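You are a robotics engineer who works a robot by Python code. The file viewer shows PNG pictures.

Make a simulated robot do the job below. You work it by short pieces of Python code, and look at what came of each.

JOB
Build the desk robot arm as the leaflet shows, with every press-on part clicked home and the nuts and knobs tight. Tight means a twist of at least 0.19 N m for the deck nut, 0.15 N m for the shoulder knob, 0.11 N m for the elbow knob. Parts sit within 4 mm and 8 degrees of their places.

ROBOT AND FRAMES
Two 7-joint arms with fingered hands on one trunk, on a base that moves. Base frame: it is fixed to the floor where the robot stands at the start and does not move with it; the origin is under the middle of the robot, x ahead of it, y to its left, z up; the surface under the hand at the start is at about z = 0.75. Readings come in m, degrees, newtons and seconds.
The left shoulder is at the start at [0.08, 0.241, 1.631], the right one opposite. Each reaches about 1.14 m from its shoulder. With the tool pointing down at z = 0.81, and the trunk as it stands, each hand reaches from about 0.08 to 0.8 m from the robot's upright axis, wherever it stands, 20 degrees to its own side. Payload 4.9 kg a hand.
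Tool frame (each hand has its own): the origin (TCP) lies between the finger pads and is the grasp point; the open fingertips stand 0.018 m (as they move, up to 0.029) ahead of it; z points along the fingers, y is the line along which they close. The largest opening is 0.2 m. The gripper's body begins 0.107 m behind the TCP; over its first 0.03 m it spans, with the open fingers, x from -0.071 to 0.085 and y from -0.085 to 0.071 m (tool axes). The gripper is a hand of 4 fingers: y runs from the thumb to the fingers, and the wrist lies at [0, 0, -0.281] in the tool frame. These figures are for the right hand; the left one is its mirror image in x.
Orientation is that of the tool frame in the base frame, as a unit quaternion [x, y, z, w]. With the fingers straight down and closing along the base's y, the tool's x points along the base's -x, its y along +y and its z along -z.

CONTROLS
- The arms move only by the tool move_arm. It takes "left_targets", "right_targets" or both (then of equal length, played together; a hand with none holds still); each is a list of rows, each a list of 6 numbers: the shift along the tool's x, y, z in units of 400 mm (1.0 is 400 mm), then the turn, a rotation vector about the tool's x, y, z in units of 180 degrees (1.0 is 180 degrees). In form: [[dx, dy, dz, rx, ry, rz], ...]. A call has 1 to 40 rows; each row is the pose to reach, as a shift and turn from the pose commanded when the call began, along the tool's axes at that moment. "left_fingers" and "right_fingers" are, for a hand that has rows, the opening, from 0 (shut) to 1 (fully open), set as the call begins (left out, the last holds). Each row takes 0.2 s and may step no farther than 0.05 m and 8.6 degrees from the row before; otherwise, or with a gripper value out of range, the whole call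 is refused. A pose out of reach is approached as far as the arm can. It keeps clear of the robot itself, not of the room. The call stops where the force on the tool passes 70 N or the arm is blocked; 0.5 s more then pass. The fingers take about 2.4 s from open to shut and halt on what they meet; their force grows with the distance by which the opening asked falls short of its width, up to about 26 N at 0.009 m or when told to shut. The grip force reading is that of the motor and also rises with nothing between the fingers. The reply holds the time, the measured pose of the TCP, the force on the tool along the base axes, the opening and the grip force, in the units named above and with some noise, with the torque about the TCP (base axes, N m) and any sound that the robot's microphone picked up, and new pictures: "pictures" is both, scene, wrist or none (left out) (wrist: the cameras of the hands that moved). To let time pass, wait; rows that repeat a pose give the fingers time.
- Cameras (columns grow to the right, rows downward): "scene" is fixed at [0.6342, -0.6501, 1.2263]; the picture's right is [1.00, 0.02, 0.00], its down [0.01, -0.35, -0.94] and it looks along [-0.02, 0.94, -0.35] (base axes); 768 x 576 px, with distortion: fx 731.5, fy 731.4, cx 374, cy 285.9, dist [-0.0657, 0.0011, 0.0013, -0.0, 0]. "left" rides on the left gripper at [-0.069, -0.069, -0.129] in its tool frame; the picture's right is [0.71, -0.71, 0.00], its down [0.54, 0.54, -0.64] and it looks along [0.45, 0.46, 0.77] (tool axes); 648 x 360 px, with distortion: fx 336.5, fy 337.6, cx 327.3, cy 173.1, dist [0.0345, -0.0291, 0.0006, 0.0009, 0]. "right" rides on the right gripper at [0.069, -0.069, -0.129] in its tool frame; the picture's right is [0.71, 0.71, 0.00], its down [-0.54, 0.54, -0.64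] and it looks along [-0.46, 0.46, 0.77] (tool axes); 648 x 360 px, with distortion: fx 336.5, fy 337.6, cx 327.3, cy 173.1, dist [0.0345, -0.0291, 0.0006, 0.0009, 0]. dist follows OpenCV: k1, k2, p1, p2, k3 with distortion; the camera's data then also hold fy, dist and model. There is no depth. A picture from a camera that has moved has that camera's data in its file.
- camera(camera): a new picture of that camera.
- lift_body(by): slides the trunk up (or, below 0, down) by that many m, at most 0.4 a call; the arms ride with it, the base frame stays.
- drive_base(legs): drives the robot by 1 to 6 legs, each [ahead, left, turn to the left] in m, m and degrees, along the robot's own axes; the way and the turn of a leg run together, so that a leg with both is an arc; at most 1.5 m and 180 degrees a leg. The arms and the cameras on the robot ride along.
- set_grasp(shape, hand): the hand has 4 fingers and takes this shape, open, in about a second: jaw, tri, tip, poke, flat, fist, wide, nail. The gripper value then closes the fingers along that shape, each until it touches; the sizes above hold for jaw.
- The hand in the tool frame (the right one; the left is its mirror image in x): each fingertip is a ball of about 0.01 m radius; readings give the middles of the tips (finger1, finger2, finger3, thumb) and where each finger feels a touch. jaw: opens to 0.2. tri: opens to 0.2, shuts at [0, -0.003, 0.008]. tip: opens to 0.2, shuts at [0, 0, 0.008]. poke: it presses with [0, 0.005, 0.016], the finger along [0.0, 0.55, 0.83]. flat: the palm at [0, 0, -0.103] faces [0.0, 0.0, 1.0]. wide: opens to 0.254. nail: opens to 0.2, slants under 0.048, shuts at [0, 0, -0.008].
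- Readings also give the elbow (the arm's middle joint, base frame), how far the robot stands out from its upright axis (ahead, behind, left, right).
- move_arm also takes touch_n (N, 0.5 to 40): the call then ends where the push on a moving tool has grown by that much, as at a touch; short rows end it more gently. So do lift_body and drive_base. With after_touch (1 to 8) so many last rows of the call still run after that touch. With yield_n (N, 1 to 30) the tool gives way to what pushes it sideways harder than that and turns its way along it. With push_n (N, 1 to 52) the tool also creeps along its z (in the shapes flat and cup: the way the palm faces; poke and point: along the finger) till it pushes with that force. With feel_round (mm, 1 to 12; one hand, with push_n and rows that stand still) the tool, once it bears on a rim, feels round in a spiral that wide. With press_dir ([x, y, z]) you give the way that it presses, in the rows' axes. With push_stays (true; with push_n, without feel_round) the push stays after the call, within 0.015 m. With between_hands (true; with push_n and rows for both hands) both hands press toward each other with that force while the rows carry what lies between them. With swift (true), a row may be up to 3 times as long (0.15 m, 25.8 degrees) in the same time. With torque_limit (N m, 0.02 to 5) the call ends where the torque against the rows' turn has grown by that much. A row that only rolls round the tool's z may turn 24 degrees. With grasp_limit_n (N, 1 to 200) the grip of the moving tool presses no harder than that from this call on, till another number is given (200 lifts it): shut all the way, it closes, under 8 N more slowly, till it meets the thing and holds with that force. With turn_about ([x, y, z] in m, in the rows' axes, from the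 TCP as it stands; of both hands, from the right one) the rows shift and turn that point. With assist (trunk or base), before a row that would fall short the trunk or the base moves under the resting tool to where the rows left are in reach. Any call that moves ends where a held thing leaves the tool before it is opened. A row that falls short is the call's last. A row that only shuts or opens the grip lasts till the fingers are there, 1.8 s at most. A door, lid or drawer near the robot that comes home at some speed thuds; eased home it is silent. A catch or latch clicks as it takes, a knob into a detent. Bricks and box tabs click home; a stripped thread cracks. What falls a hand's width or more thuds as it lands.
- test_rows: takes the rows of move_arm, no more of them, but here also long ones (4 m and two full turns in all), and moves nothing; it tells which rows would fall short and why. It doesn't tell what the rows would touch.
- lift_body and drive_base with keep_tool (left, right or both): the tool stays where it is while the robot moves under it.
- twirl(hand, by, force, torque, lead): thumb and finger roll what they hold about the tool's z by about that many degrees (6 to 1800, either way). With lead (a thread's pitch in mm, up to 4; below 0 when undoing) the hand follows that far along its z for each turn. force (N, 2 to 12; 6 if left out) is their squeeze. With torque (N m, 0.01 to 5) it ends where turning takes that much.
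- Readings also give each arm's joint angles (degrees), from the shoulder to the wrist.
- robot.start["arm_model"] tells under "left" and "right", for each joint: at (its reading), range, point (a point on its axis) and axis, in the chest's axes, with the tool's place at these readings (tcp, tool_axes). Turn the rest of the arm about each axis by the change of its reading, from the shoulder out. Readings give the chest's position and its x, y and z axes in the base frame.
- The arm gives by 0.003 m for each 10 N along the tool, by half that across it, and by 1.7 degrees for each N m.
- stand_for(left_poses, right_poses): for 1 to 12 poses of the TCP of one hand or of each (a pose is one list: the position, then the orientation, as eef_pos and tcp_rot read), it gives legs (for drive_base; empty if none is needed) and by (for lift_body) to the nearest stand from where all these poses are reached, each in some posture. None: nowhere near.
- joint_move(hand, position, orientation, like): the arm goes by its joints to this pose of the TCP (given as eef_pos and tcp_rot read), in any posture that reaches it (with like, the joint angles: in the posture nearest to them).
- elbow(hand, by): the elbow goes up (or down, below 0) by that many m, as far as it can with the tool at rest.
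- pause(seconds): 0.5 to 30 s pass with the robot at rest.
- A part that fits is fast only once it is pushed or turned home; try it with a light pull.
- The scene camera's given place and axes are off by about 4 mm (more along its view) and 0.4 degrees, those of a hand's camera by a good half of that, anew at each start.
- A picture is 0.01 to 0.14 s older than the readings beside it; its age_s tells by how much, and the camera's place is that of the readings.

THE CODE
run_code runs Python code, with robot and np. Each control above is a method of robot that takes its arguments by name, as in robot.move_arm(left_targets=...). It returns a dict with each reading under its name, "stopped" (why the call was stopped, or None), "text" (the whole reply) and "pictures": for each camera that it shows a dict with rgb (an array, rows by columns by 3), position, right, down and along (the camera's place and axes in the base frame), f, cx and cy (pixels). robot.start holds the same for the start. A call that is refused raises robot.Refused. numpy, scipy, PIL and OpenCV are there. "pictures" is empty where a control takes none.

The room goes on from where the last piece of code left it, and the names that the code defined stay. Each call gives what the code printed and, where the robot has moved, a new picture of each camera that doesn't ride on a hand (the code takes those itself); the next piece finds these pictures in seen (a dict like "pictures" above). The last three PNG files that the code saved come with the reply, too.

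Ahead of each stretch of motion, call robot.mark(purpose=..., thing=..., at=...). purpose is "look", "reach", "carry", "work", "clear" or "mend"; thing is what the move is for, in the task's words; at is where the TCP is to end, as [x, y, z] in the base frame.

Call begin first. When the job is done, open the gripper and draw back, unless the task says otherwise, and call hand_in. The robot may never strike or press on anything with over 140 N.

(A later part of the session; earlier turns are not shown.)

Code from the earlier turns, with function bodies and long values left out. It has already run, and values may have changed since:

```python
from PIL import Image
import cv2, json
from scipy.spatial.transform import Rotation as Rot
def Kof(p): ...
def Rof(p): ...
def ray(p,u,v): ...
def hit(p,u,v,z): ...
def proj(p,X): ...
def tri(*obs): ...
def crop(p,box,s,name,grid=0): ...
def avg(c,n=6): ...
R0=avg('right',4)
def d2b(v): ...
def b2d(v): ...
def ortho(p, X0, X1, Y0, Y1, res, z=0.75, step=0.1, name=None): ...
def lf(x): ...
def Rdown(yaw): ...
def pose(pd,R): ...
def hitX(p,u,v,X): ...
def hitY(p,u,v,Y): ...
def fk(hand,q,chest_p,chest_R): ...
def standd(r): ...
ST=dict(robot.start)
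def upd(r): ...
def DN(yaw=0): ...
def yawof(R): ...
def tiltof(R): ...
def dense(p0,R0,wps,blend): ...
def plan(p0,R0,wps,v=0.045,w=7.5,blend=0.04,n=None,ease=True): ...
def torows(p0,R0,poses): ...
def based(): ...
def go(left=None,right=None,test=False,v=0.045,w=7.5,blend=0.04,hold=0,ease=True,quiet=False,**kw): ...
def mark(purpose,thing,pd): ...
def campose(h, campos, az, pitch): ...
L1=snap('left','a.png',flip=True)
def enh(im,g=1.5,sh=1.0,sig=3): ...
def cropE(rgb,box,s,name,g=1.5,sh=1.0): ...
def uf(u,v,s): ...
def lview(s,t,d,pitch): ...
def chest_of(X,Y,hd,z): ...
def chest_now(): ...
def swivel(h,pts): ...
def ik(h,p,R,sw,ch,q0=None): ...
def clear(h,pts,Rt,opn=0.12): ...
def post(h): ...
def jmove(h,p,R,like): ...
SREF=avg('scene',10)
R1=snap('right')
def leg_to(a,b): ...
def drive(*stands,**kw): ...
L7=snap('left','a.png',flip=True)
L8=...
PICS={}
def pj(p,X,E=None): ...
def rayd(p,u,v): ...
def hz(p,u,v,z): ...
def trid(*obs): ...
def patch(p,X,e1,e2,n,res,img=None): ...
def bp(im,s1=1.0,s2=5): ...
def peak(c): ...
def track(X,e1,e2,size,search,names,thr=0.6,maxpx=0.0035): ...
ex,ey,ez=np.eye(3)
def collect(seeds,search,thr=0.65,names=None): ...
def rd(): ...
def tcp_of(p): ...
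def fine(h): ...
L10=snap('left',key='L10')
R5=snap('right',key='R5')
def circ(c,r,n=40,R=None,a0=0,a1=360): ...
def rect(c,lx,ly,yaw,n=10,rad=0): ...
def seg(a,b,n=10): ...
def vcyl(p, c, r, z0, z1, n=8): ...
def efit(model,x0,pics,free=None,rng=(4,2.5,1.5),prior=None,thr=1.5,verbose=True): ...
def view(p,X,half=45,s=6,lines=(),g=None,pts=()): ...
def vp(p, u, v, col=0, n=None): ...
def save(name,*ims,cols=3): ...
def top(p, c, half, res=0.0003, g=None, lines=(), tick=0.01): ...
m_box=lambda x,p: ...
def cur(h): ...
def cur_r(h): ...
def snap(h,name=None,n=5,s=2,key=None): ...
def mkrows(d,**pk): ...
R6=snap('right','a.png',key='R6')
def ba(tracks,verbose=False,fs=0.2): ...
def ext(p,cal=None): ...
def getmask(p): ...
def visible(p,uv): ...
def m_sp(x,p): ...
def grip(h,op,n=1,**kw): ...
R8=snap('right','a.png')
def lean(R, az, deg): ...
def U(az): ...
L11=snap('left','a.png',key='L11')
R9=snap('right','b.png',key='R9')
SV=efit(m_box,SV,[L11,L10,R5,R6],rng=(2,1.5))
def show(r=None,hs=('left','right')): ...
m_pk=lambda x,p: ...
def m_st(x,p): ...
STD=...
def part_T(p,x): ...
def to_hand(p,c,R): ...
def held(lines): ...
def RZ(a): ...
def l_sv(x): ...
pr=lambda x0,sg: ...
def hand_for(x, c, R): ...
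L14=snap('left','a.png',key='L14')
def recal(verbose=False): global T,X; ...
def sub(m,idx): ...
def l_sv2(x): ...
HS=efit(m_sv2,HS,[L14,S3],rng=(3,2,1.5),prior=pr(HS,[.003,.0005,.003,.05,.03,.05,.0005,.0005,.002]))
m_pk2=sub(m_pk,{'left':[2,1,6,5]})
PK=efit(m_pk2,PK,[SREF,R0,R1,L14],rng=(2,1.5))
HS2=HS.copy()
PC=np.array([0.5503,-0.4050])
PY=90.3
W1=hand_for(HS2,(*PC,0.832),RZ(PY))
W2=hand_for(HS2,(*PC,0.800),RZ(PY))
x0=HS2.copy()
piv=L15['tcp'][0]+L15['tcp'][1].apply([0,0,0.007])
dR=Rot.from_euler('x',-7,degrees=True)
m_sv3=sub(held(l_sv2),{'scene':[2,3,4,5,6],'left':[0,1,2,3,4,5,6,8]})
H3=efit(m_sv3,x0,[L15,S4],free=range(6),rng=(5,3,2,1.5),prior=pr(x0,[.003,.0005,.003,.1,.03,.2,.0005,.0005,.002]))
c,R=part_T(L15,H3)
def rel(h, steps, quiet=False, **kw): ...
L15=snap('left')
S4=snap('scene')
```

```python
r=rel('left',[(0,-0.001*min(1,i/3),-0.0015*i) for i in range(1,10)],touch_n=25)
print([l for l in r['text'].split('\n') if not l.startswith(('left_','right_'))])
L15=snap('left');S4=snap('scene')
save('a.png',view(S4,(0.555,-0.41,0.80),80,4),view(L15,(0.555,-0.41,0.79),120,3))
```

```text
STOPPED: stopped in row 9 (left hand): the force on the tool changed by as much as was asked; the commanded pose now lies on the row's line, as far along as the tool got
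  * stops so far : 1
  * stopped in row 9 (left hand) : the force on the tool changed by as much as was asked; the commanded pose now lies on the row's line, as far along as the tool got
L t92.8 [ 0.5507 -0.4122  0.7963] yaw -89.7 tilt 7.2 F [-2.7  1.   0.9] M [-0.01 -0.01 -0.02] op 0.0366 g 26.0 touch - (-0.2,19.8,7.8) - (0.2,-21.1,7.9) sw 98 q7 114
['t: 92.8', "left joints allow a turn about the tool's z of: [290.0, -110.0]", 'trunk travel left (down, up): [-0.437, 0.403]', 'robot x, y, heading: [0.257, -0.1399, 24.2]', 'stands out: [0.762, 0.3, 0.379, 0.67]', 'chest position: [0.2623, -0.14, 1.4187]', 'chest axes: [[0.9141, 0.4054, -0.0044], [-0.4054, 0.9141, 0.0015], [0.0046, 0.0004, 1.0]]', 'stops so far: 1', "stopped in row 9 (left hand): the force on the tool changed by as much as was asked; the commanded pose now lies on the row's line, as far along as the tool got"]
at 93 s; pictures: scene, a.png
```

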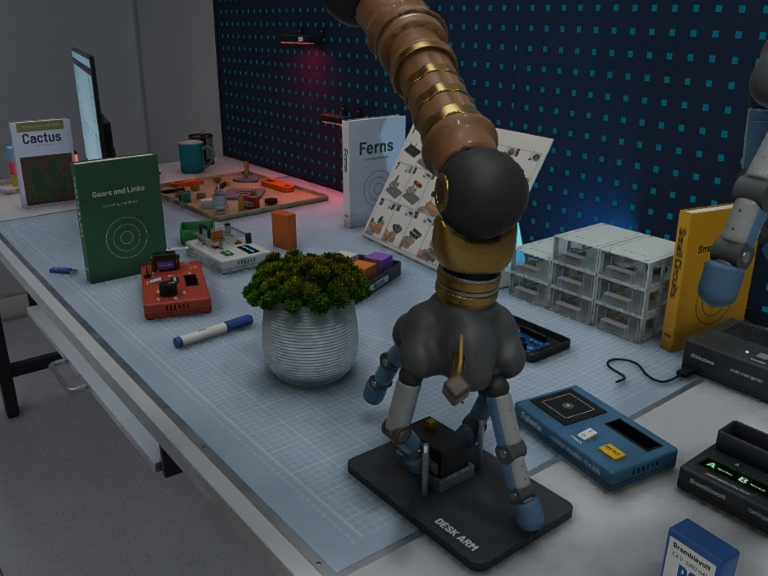

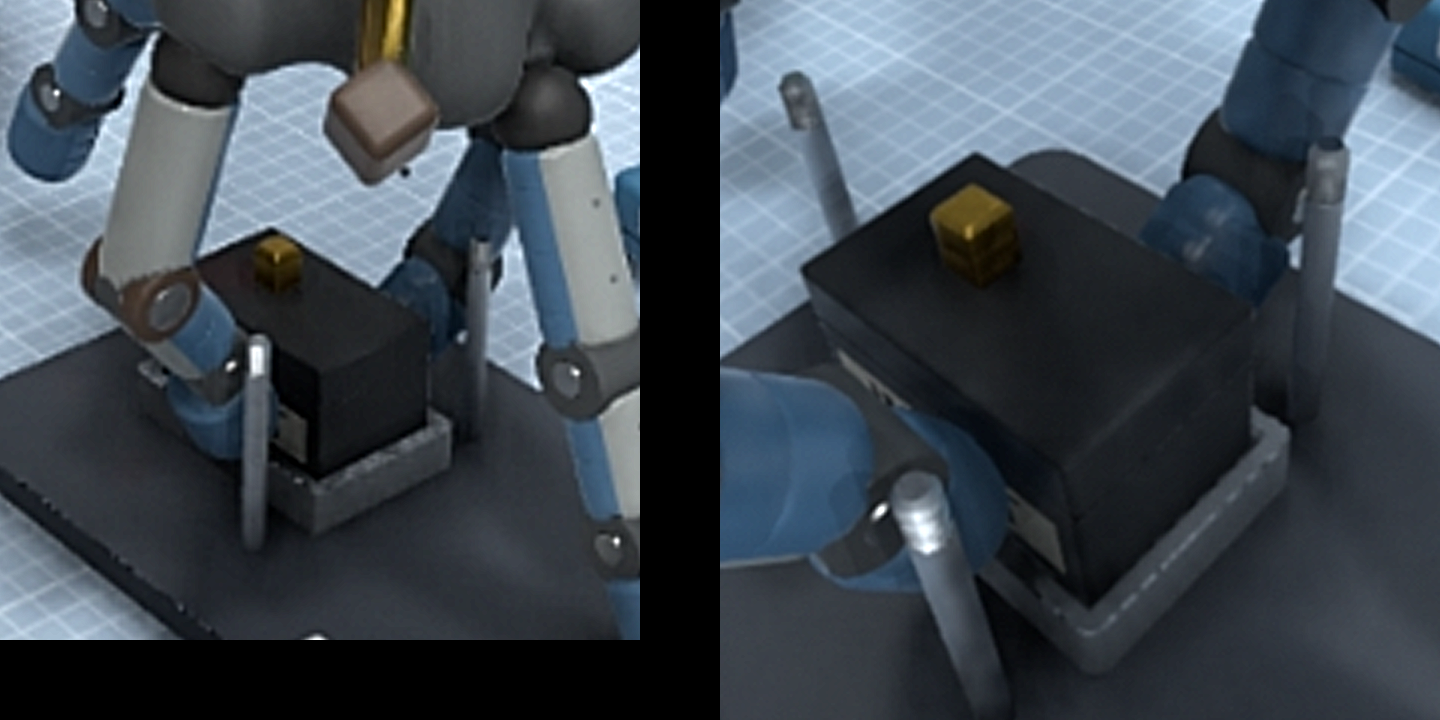

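```python
zm=0.7504
m_top=lambda x,p: [l for i,l in enumerate(rect((0,0,0),x[6],x[7],0,12,0.002))]
def m_svw(x,p):
    R=Rot.from_rotvec([x[3],x[4],0])*RZ(x[5]);L=l_sv2(np.r_[0,0,0,0,0,0,x[6:9]]);idx={'scene':[2,3,0],'left':[0,1,2,3]}[p['cam']]
    return [x[:3]+R.apply(L[i]) for i in idx]+[x[:3]+R.apply(seg((-x[6]/2,b*x[7]/2,-.002),(-x[6]/2,b*x[7]/2,-.026))) for b in(1,-1)]
x0=np.array([*PC,0.806,0,0,90.3,0.0622,0.039,0.043])
SW=efit(m_svw,x0,[L15,S4],free=range(6),rng=(3,2,1.5),prior=pr(x0,[.0005,.0005,.005,.1,.1,3,1,1,1]))
# base plate top outline
def m_bp(x,p): 
    L=rect(x[:3],x[4],x[5],x[3],16,0.02);return L
BP=efit(m_bp,[0.55,-0.44,0.760,90.4,0.21,0.14],[SREF,R0,R1],rng=(6,4,2,1.5))
t=track((0.4998,-0.5064,0.761),ex,ey,0.04,0.004,['SREF','R0','R1']);print('text',trid(*[(PICS[n],*uv) for n,uv in t]))
# servo's foot in the tray
def m_ft(x,p):
    c=np.array([SV[0],SV[1],x[0]]);L=rect(c,0.0625,0.039,SV[3],12,0.002);return [L[1]]+([L[0]] if p is L10 else [])
print(efit(m_ft,[0.7535],[L11,L10,R5,R6],rng=(3,2,1.5)),efit(lambda x,p:rect((SV[0],SV[1],x[0]),0.0625,0.039,SV[3],12,0.002),[0.797],[L11,L10,R5,R6]))
save('a.png',view(S4,(0.555,-0.41,0.80),60,5,m_svw(SW,S4)),view(L15,(0.555,-0.41,0.79),100,3,m_svw(SW,L15)),view(SREF,BP[:3],120,2.5,m_bp(BP,SREF)))
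```

```text
fit [ 0.5499 -0.4048  0.8062 -0.0031 -0.0157 91.513   0.0622  0.039   0.043 ] n 103/122 med 0.24 px
fit [ 0.5485 -0.4381  0.7619 90.4798  0.2098  0.1434] n 161/192 med 0.13 px
text (array([ 0.4984, -0.5079,  0.7628]), array([0.0002, 0.0002]))
fit [0.7552] n 54/60 med 0.24 px
fit [0.7972] n 182/192 med 0.25 px
[0.7552] [0.7972]
at 93 s; pictures: a.png
```

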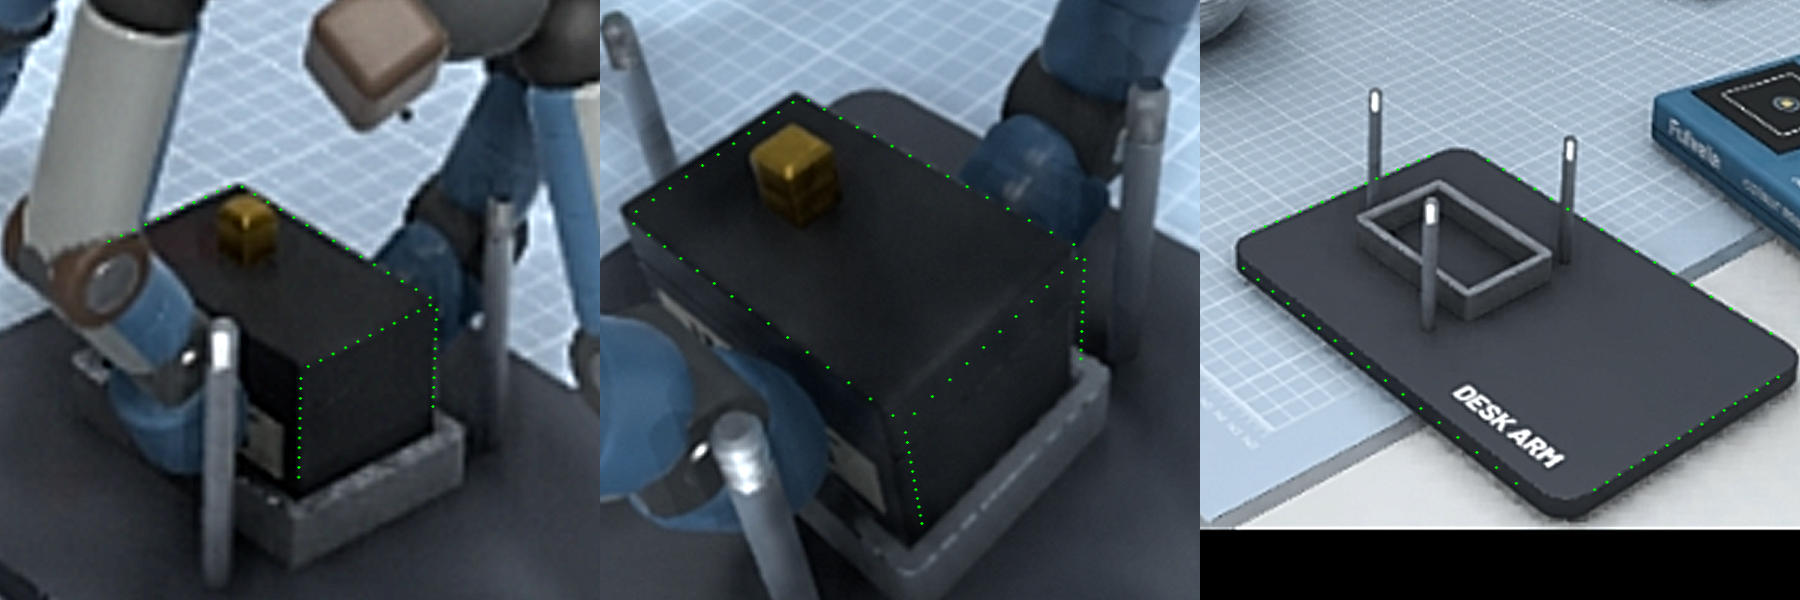

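```python
def push(h,n,rows=6,**kw):
    p,R=cur(h);r=upd(robot.move_arm(**{h+'_targets':[[0]*6]*rows},push_n=n,press_dir=[float(x) for x in R.inv().apply([0,0,-1])],**kw));show(r,(h,));return r
r=push('left',42,8)
L15=snap('left');S5=snap('scene')
save('a.png',view(S4,(0.555,-0.41,0.80),60,5),view(S5,(0.555,-0.41,0.80),60,5),view(L15,(0.555,-0.41,0.79),100,3))
```

```text
* stops so far : 1
L t94.5 [ 0.5512 -0.413   0.792 ] yaw -89.9 tilt 7.5 F [-2.4  2.6 31.6] M [-0.02 -0.07 -0.08] op 0.0408 g 25.6 touch - (-2.2,20.0,9.9) - (-0.3,-20.9,7.0) sw 97 q7 113
at 95 s; pictures: scene, a.png
```

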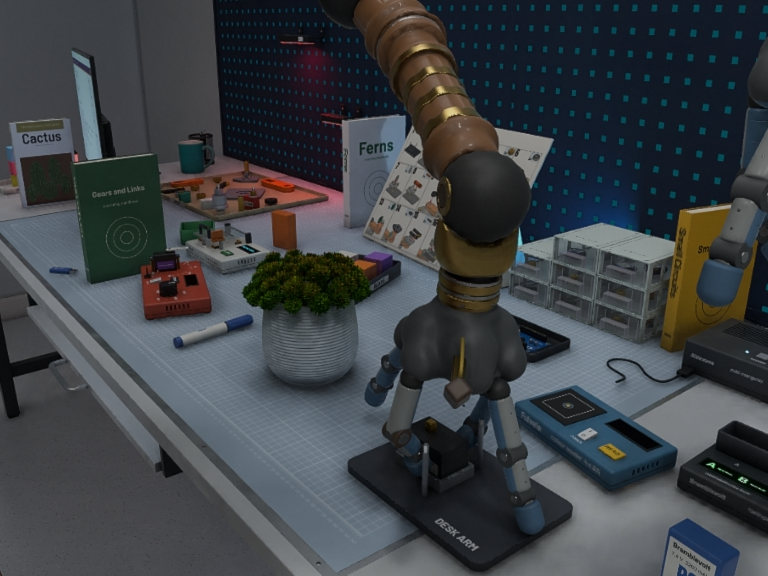

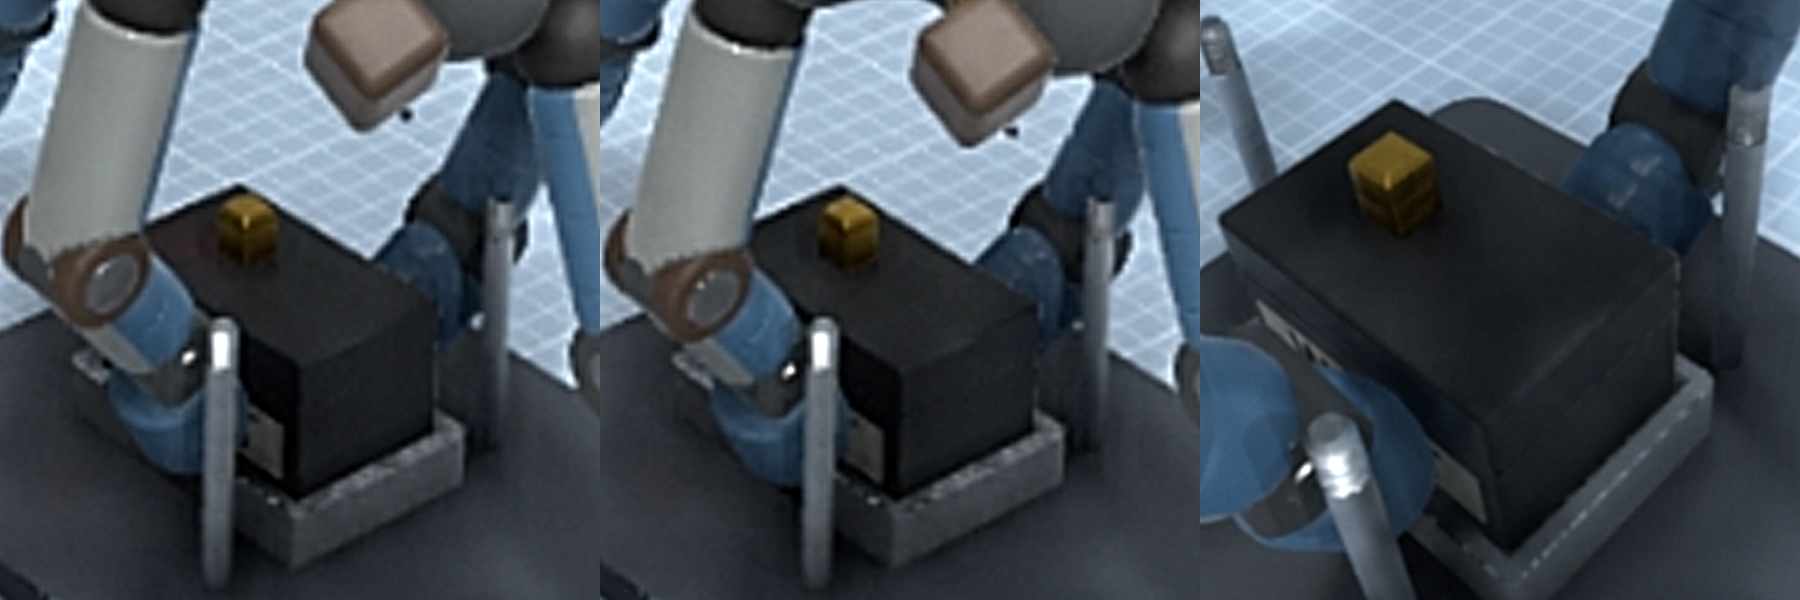

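```python
print(r['text'])
```

```text
t: 94.5
left_eef_pos: [0.6872, 0.0172, 0.7923]
left_tcp_rot: [0.433, 0.899, 0.019, -0.062]
left_force: [-4.8, 1.5, 39.7]
left_mean force: [-3.49, 0.52, 31.64]
left_moment: [0.03, -0.07, -0.08]
left_opening: 0.0408
left_grip_force: 25.6
left_shape: tip
left_fingertips: [[-0.1252, -0.0005, 0.0018], [0.0013, 0.0246, 0.0037], [0.1162, 0.0001, 0.0078], [0.0002, -0.0278, 0.0071]]
left_touch: [-, [-0.0022, 0.02, 0.0099], -, [-0.0003, -0.0209, 0.007]]
left_joint angles: [13.5, 72.3, -121.6, 102.3, 67.6, -71.3, 112.9]
left_elbow: [0.5892, 0.3385, 1.2647]
right_eef_pos: [0.9457, -0.1336, 1.0598]
right_tcp_rot: [-0.284, 0.959, -0.001, 0.002]
right_force: [-0.7, -0.7, 0.5]
right_mean force: [0.09, -0.02, -0.4]
right_moment: [-0.03, -0.02, -0.02]
right_opening: 0.0101
right_grip_force: 12.0
right_shape: tip
right_fingertips: [[0.1163, -0.0001, 0.0068], [0.0004, 0.0137, 0.0075], [-0.1159, 0.0, 0.0063], [-0.0007, -0.0134, 0.0072]]
right_touch: [-, [0.0005, 0.0072, 0.0081], -, [0.001, -0.0059, 0.0065]]
right_joint angles: [54.9, 92.0, -101.6, 111.1, 87.3, -78.4, -42.9]
right_elbow: [0.8288, -0.5241, 1.4273]
left joints allow a turn about the tool's z of: [290.0, -110.0]
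trunk travel left (down, up): [-0.437, 0.403]
robot x, y, heading: [0.2569, -0.1399, 24.2]
stands out: [0.761, 0.3, 0.378, 0.669]
chest position: [0.26, -0.1411, 1.4188]
chest axes: [[0.9141, 0.4055, -0.0024], [-0.4055, 0.9141, 0.0011], [0.0026, 0.0, 1.0]]
stops so far: 1
at 95 s; pictures: none, as the robot has not moved
```

```python
def deck_lines(x):  # frame: origin at the middle hole, +x toward the single hole
    a,b,c,rr,rh=x[6:11]
    return [circ((a,0,0),rh,12),circ((-b,c,0),rh,12),circ((-b,-c,0),rh,12),circ((0,0,0),rr,36)]
def world(lines):
    def m(x,p):
        R=Rot.from_rotvec([x[3],x[4],0])*RZ(x[5]);return [x[:3]+R.apply(l) for l in lines(x)]
    return m
m_dk=world(deck_lines)
DK=efit(m_dk,[0.998,0.897,0.761,0,0,-128.6,0.046,0.036,0.039,0.02,0.0035],[L10,R5,R6,R9,L7],free=[0,1,2,5,6,7,8,9,10],rng=(4,3,2,1.5))
save('a.png',*[top(p,DK[:3],0.08,0.0003,lines=m_dk(DK,p)) for p in(L10,R6,R5)])
def m_sh(x,p): return rect(x[:3],x[4],x[4],x[3],6,0.001)
SH=efit(m_sh,[0.5503,-0.397,0.8175,90.3,0.0075],[L15,S5,L14][:2],free=[0,1,2],rng=(4,2,1.5),prior=lambda x:np.array([(x[0]-.5503)/.001]))
save('b.png',view(L15,SH[:3],30,6,m_sh(SH,L15)),view(S5,SH[:3],20,9,m_sh(SH,S5)))
```

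```text
fit [   0.9991    0.8953    0.7614    0.        0.     -128.2718    0.046     0.0359    0.0391    0.0225    0.0032] n 346/360 med 0.13 px
fit [ 0.5473 -0.4013  0.8202 90.3     0.0075] n 34/48 med 0.14 px
at 95 s; pictures: a.png, b.png
```

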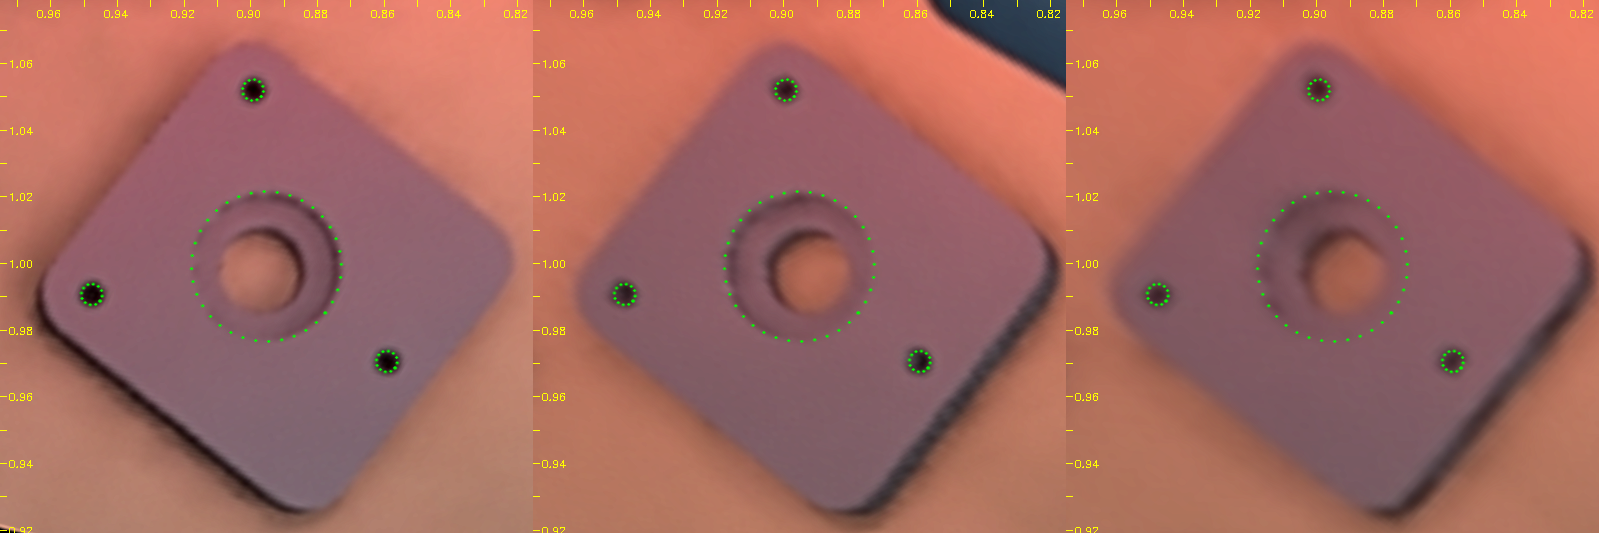

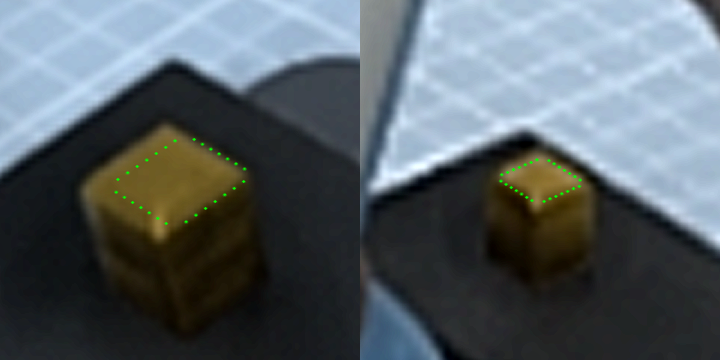

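```python
mark('clear','the base servo',(0.62,-0.2,1.05))
r=rel('left',[(0,0,z) for z in(0.005,0.01,0.0135,0.015,0.015,0.015)])
```

```text
* stops so far : 1
L t96.0 [ 0.5493 -0.4118  0.7948] yaw -89.6 tilt 7.6 F [-2.9 -1.1  1.4] M [-0.03 -0.    0.01] op 0.0392 g 26.3 touch - (-0.9,19.0,7.6) - (0.2,-21.4,7.2) sw 97 q7 113
at 96 s; pictures: scene
```

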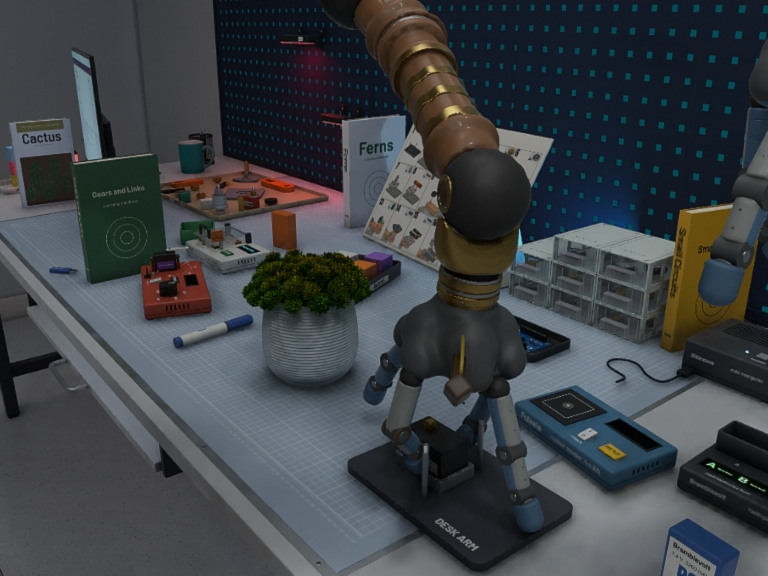

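```python
def opn(w): return float(np.clip(w/0.2,0,1))
r=grip('left',opn(0.056))
p,R=cur('left')
STD=[efit(m_st,s,[SREF,R0,R1],free=[0,1],rng=(2,1.5)) for s in STD]
r=go(left=[(p+[0,0.002,0.06],R),((0.58,-0.33,0.95),DN(-100)),((0.72,-0.08,1.07),DN(-125))],left_fingers=opn(0.056))
mark('carry','spacer 1',(STD[1][0],STD[1][1],0.806))
r=go(right=[((0.6,-0.47,0.96),DN(0)),((STD[1][0],STD[1][1],0.90),DN(0)),((STD[1][0],STD[1][1],0.882),DN(0))],hold=2)
for i in range(2):
    r=upd(robot.pause(seconds=0.5));print(cur('right')[0],cur_r('right')[0])
R11=snap('right','a.png',key='R11');S6=snap('scene');S6['tcp']=R11['tcp']
save('b.png',view(S6,(0.57,-0.42,0.83),80,5))
```

```text
* stops so far : 1
L t97.9 [ 0.5493 -0.4115  0.7949] yaw -89.6 tilt 7.6 F [-0.8 -0.6 -0.1] M [-0.03  0.02  0.  ] op 0.0557 g 0.0  sw 97 q7 113
fit [ 0.5503 -0.3519  0.824   0.0028] n 81/84 med 0.13 px
fit [ 0.5897 -0.4336  0.824   0.0028] n 82/84 med 0.14 px
fit [ 0.5113 -0.4343  0.824   0.0028] n 79/84 med 0.24 px
  * stops so far : 1
L t101.9 [ 0.722  -0.0776  1.0671] yaw -124.8 tilt 0.4 F [-0.1  0.8 -0.3] M [ 0.01 -0.03  0.01] op 0.0557 g 0.1  sw 114 q7 36
  * stops so far : 1
R t105.1 [ 0.5877 -0.4336  0.8804] yaw -0.2 tilt 0.1 F [ 0.2  0.3 -0.8] M [-0.01 -0.    0.  ] op 0.0101 g 11.6 touch - (0.9,7.1,7.4) - (1.4,-5.4,7.2) sw 93 q7 -13
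[ 0.5878 -0.4334  0.8803] [ 0.5884 -0.4331  0.8813]
[ 0.5878 -0.4335  0.8804] [ 0.5884 -0.4332  0.8813]
at 106 s; pictures: scene, a.png, b.png
```

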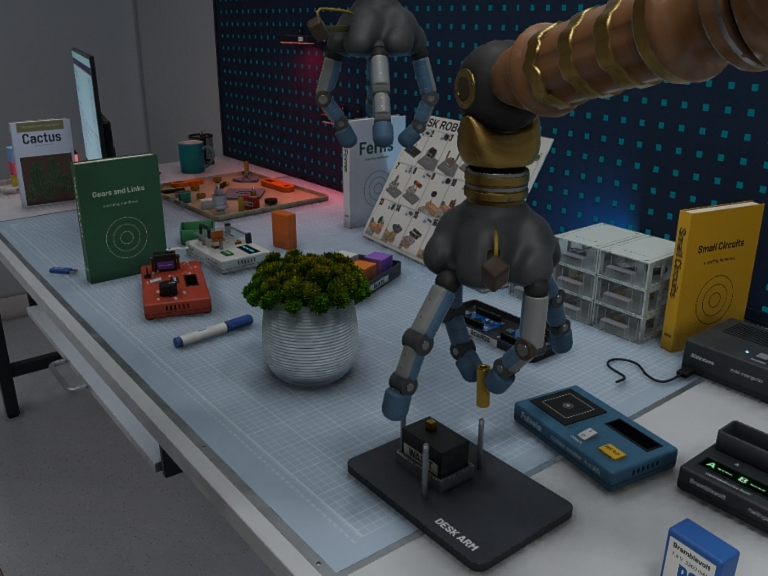

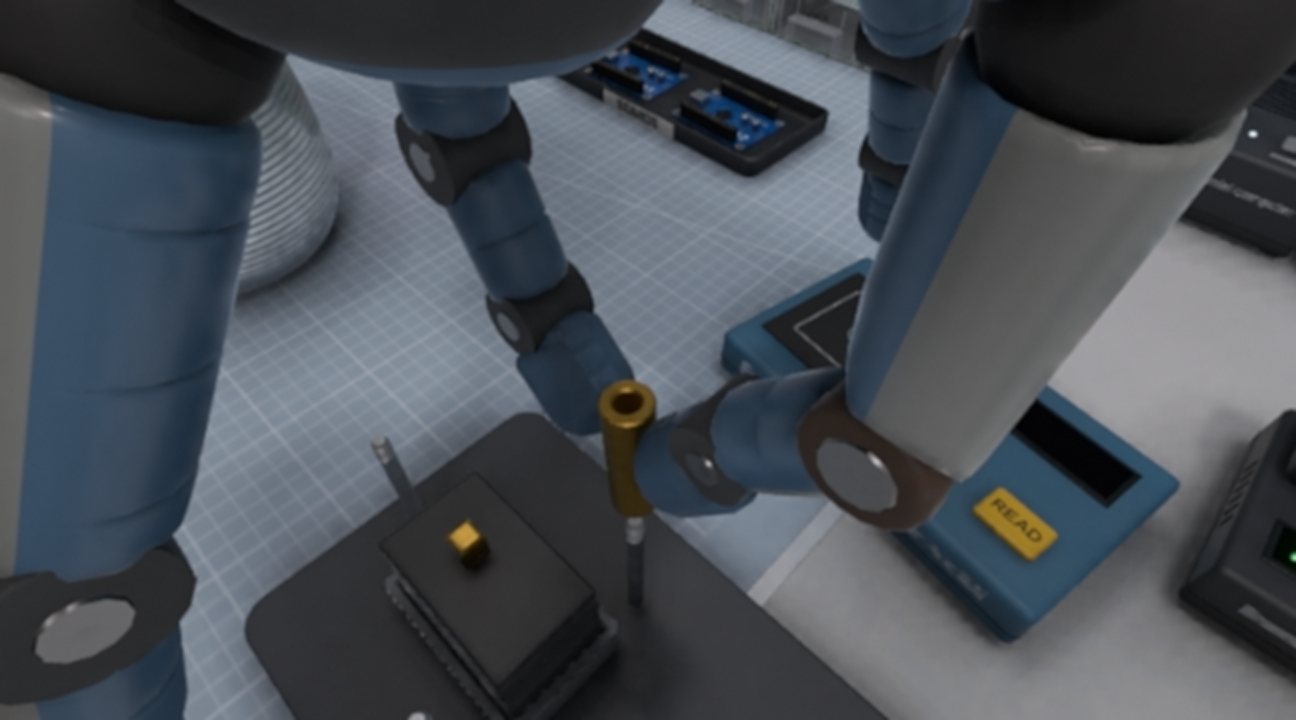

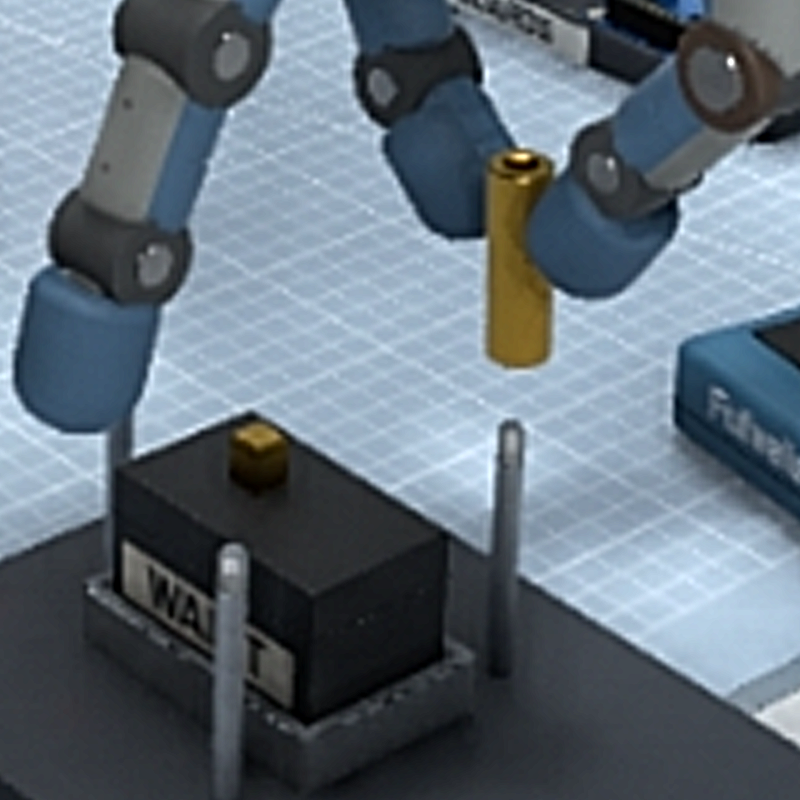

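```python
def cyl(p,c,R,r,z0,z1,n=10):  # silhouette lines (picture-left, picture-right as seen upright) of a cylinder along its own z
    o=R.inv().apply(ext(p)[1]-c);d=-o[:2];D=np.linalg.norm(d);d=d/D;nn=np.array([-d[1],d[0]]);out=[]
    for s in(1,-1):
        q=r*(s*nn*np.sqrt(1-(r/D)**2)-d*r/D);out.append(c+R.apply(seg([*q,z0],[*q,z1],n)))
    return out
def arc(p,c,R,r,z,a0=-70,a1=70,n=12):  # arc centred on the side facing the camera (+ = picture right)
    o=R.inv().apply(ext(p)[1]-c);a=np.degrees(np.arctan2(o[1],o[0]));return c+R.apply(circ((0,0,z),r,n,a0=a+a0,a1=a+a1))
def m_hsp(x,p):
    c,R=part_T(p,x);r,L=x[6],x[7]
    if p['cam']=='scene': return cyl(p,c,R,r,-0.002,-L+.002)[:1]+cyl(p,c,R,r,-0.028,-L+.002,5)[1:]+[arc(p,c,R,r-.0003,-L),arc(p,c,R,r-.0003,0,110,250)]
    i=0 if p['cam']=='right' else 1;sg=1 if i==0 else -1
    return [cyl(p,c,R,r,-0.002,-L+.002,14)[i],arc(p,c,R,r-.0003,-L,-70*sg,10*sg,8),arc(p,c,R,r-.0003,0,80,280,20)]
x0=np.r_[to_hand(R11,R11['tcp'][0]+[-0.001,0,0.002],Rot.identity()),0.0066,0.043]
HP=efit(m_hsp,x0,[R11,S6],rng=(4,2.5,1.5),prior=pr(x0,[.002,.0006,.002,.1,.002,.1,.0002,.001]))
c,R=part_T(R11,HP);bot=c+R.apply([0,0,-HP[7]]);print('top',c,'bottom',bot,R.as_euler('xyz',degrees=True))
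def m_st2(x,p): return vcyl(p,x[:2],x[3],0.78,x[2]-0.004,14)
st=efit(m_st2,STD[1],[R11,S6,L14,R0],free=[0,1],rng=(2,1.5))
for p in(R11,S6,L14,R0): efit(m_st2,st,[p],free=[0],rng=(2,1.5))
save('a.png',view(S6,(0.59,-0.433,0.84),50,6,m_hsp(HP,S6)+m_st2(st,S6)),view(R11,(0.59,-0.433,0.84),50,6,m_hsp(HP,R11)+m_st2(st,R11)))
```

```text
fit [ 0.0001  0.0015 -0.0027  0.0036  3.1406  0.1258  0.0071  0.0413] n 77/81 med 0.32 px
top [ 0.5876 -0.432   0.8831] bottom [ 0.5875 -0.4352  0.842 ] [-4.5233  0.1516 -0.1045]
fit [ 0.5887 -0.4334  0.824   0.0028] n 104/112 med 0.36 px
fit [ 0.5885 -0.4334  0.824   0.0028] n 27/28 med 0.08 px
fit [ 0.59   -0.4334  0.824   0.0028] n 27/28 med 0.09 px
fit [ 0.5891 -0.4334  0.824   0.0028] n 23/28 med 0.28 px
fit [ 0.5888 -0.4334  0.824   0.0028] n 28/28 med 0.14 px
at 106 s; pictures: a.png
```

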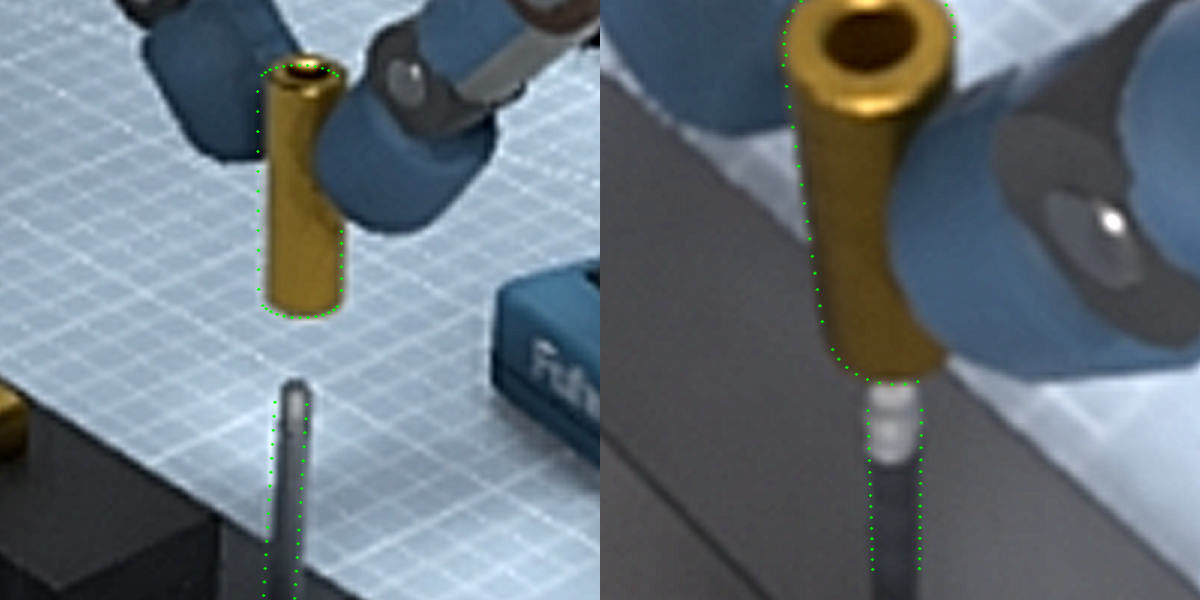

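```python
x0=np.r_[to_hand(R8,np.array([1.0131,0.7176,0.7975]),RZ(-35)),0.0069,0.0425]
H0=efit(m_hsp,x0,[R8],rng=(3,2,1.5),prior=pr(x0,[.0007,.0005,.002,.002,.002,.002,.0003,.003]))
H1=efit(m_hsp,H0,[R11],free=[0,1,2,3,5],rng=(4,2.5,1.5),prior=lambda x:np.r_[(x[:3]+Rot.from_rotvec(x[3:6]).apply([0,0,-.009])-H0[:3]-Rot.from_rotvec(H0[3:6]).apply([0,0,-.009]))/[.0004,.0003,.0007]*0.5])
c,R=part_T(R11,H1);bot=c+R.apply([0,0,-H1[7]]);print('top',c,'bottom',bot,R.apply([0,0,1]))
save('a.png',view(R8,R8['tcp'][0]-[0,0,.02],50,6,m_hsp(H0,R8)),view(R11,R11['tcp'][0]-[0,0,.02],50,6,m_hsp(H1,R11)),view(S6,(0.59,-0.433,0.85),50,6,m_hsp(H1,S6)+m_st2(st,S6)))
```

```text
fit [-0.     -0.0005  0.0009  0.0054  3.1397  0.0076  0.007   0.0386] n 34/42 med 0.29 px
fit [-0.0001  0.0009  0.002   0.0386  3.1397  0.0608  0.007   0.0386] n 35/42 med 0.15 px
top [ 0.5879 -0.4325  0.8784] bottom [ 0.5879 -0.434   0.8398] [-0.0003  0.0376  0.9993]
at 106 s; pictures: a.png
```

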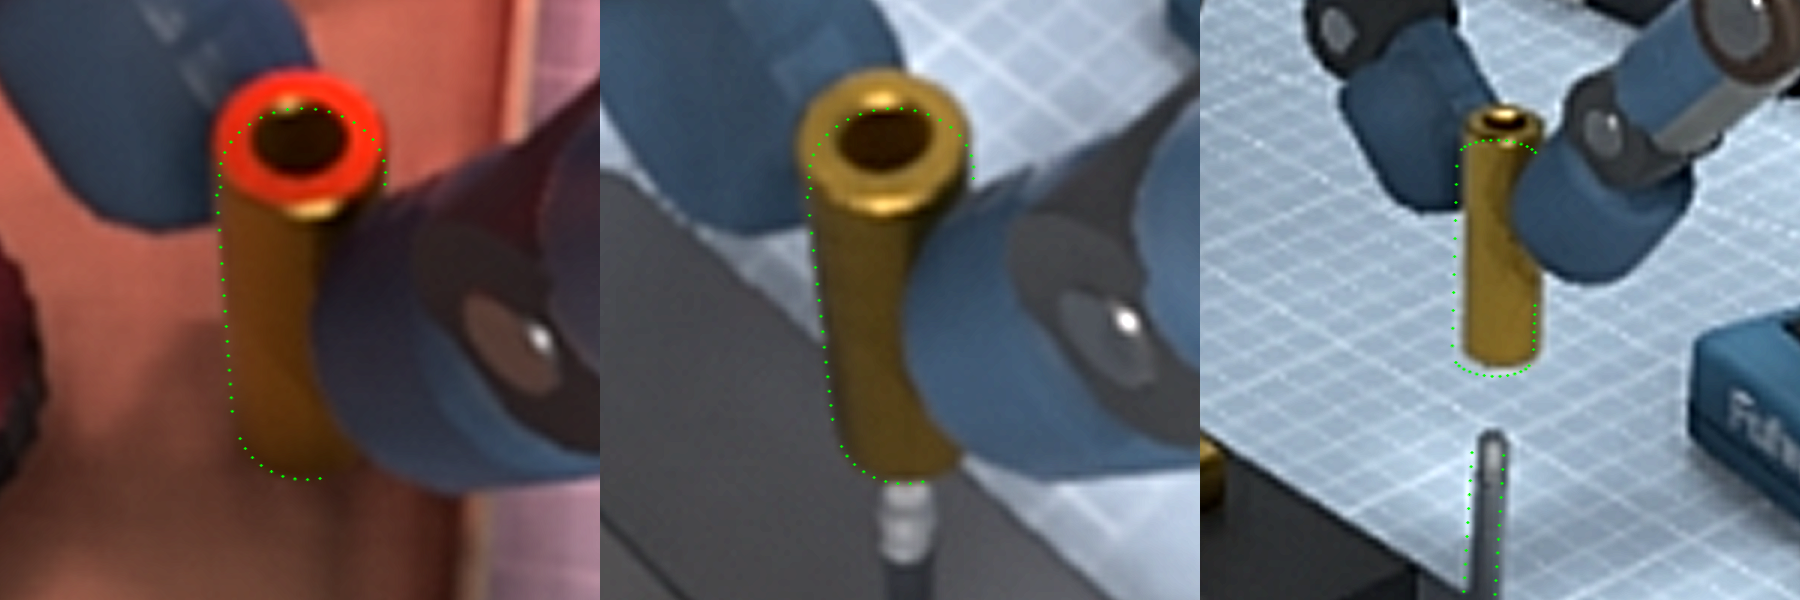

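```python
st=[(0.0009,0.0003,-0.004),(0.0009,0.0003,-0.009)]+[(0.0009,0.0003,-0.009-0.003*i) for i in range(1,6)]+[(0.0009-0.0*i,0.0003,-0.024-0.005*i) for i in range(1,11)]
r=rel('right',st,touch_n=3)
R12=snap('right');S7=snap('scene')
save('a.png',view(S7,(0.57,-0.42,0.8),70,4),view(R12,R12['tcp'][0]-[0,0,.02],70,4))
```

```text
* stops so far : 1
R t109.9 [ 0.5883 -0.4331  0.8071] yaw -0.2 tilt 0.2 F [2.5 0.4 0.2] M [ 0.03 -0.01 -0.01] op 0.01 g 12.3 touch - (-0.3,7.0,7.9) - (-0.3,-6.5,6.1) sw 93 q7 -15
at 110 s; pictures: scene, a.png
```

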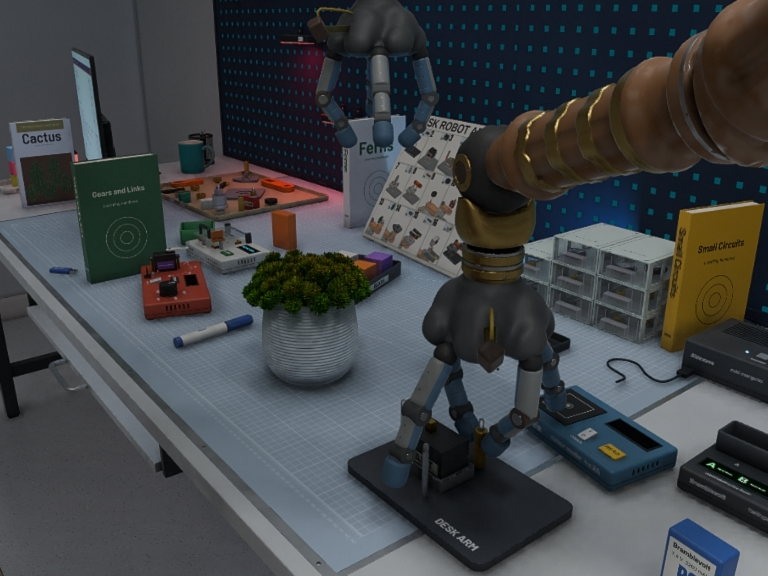

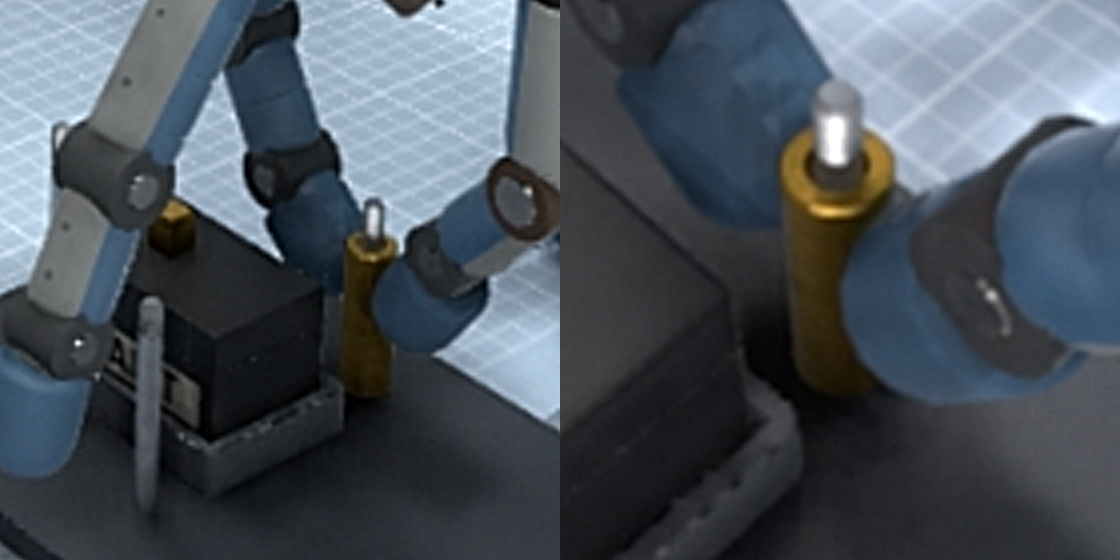

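```python
mark('clear','spacer 1',(0.67,-0.56,1.06))
r=rel('right',[(0.0005,0,-0.0015),(0.0005,0,-0.002)],quiet=True)
r=grip('right',opn(0.034));print(ST['right_fingertips'])
p,R=cur('right')
r=go(right=[(p+[0,0,0.07],R),((0.69,-0.52,1.05),DN(-20))])
S8=snap('scene')
save('a.png',view(S8,(0.555,-0.41,0.8),60,5))
save('b.png',top(L10,(1.08,1.26,0.80),0.14,0.0006,tick=0.02),top(L8,(1.08,1.26,0.80),0.14,0.0006,tick=0.02),top(L1,(1.08,1.26,0.80),0.14,0.0006,tick=0.02))
im=cv2.resize(L8['rgb'],None,fx=2,fy=2)[::-1,::-1];Image.fromarray(enh(im,1.6,0)).save('c.png')
```

```text
* stops so far : 1
R t112.0 [ 0.5888 -0.4336  0.8046] yaw -0.2 tilt 0.2 F [ 0.   0.3 -0.1] M [-0.    0.04  0.01] op 0.035 g 0.0  sw 93 q7 -15
[[0.1445, -0.0003, -0.0135], [-0.0005, 0.026, 0.0076], [-0.1437, -0.0006, -0.0099], [0.0009, -0.0267, 0.0087]]
  * stops so far : 1
R t114.2 [ 0.6922 -0.5194  1.0518] yaw -19.5 tilt 0.3 F [-0.9 -0.3  0.2] M [-0.01 -0.   -0.01] op 0.0353 g 0.2  sw 93 q7 -12
at 114 s; pictures: scene, a.png, b.png, c.png
```

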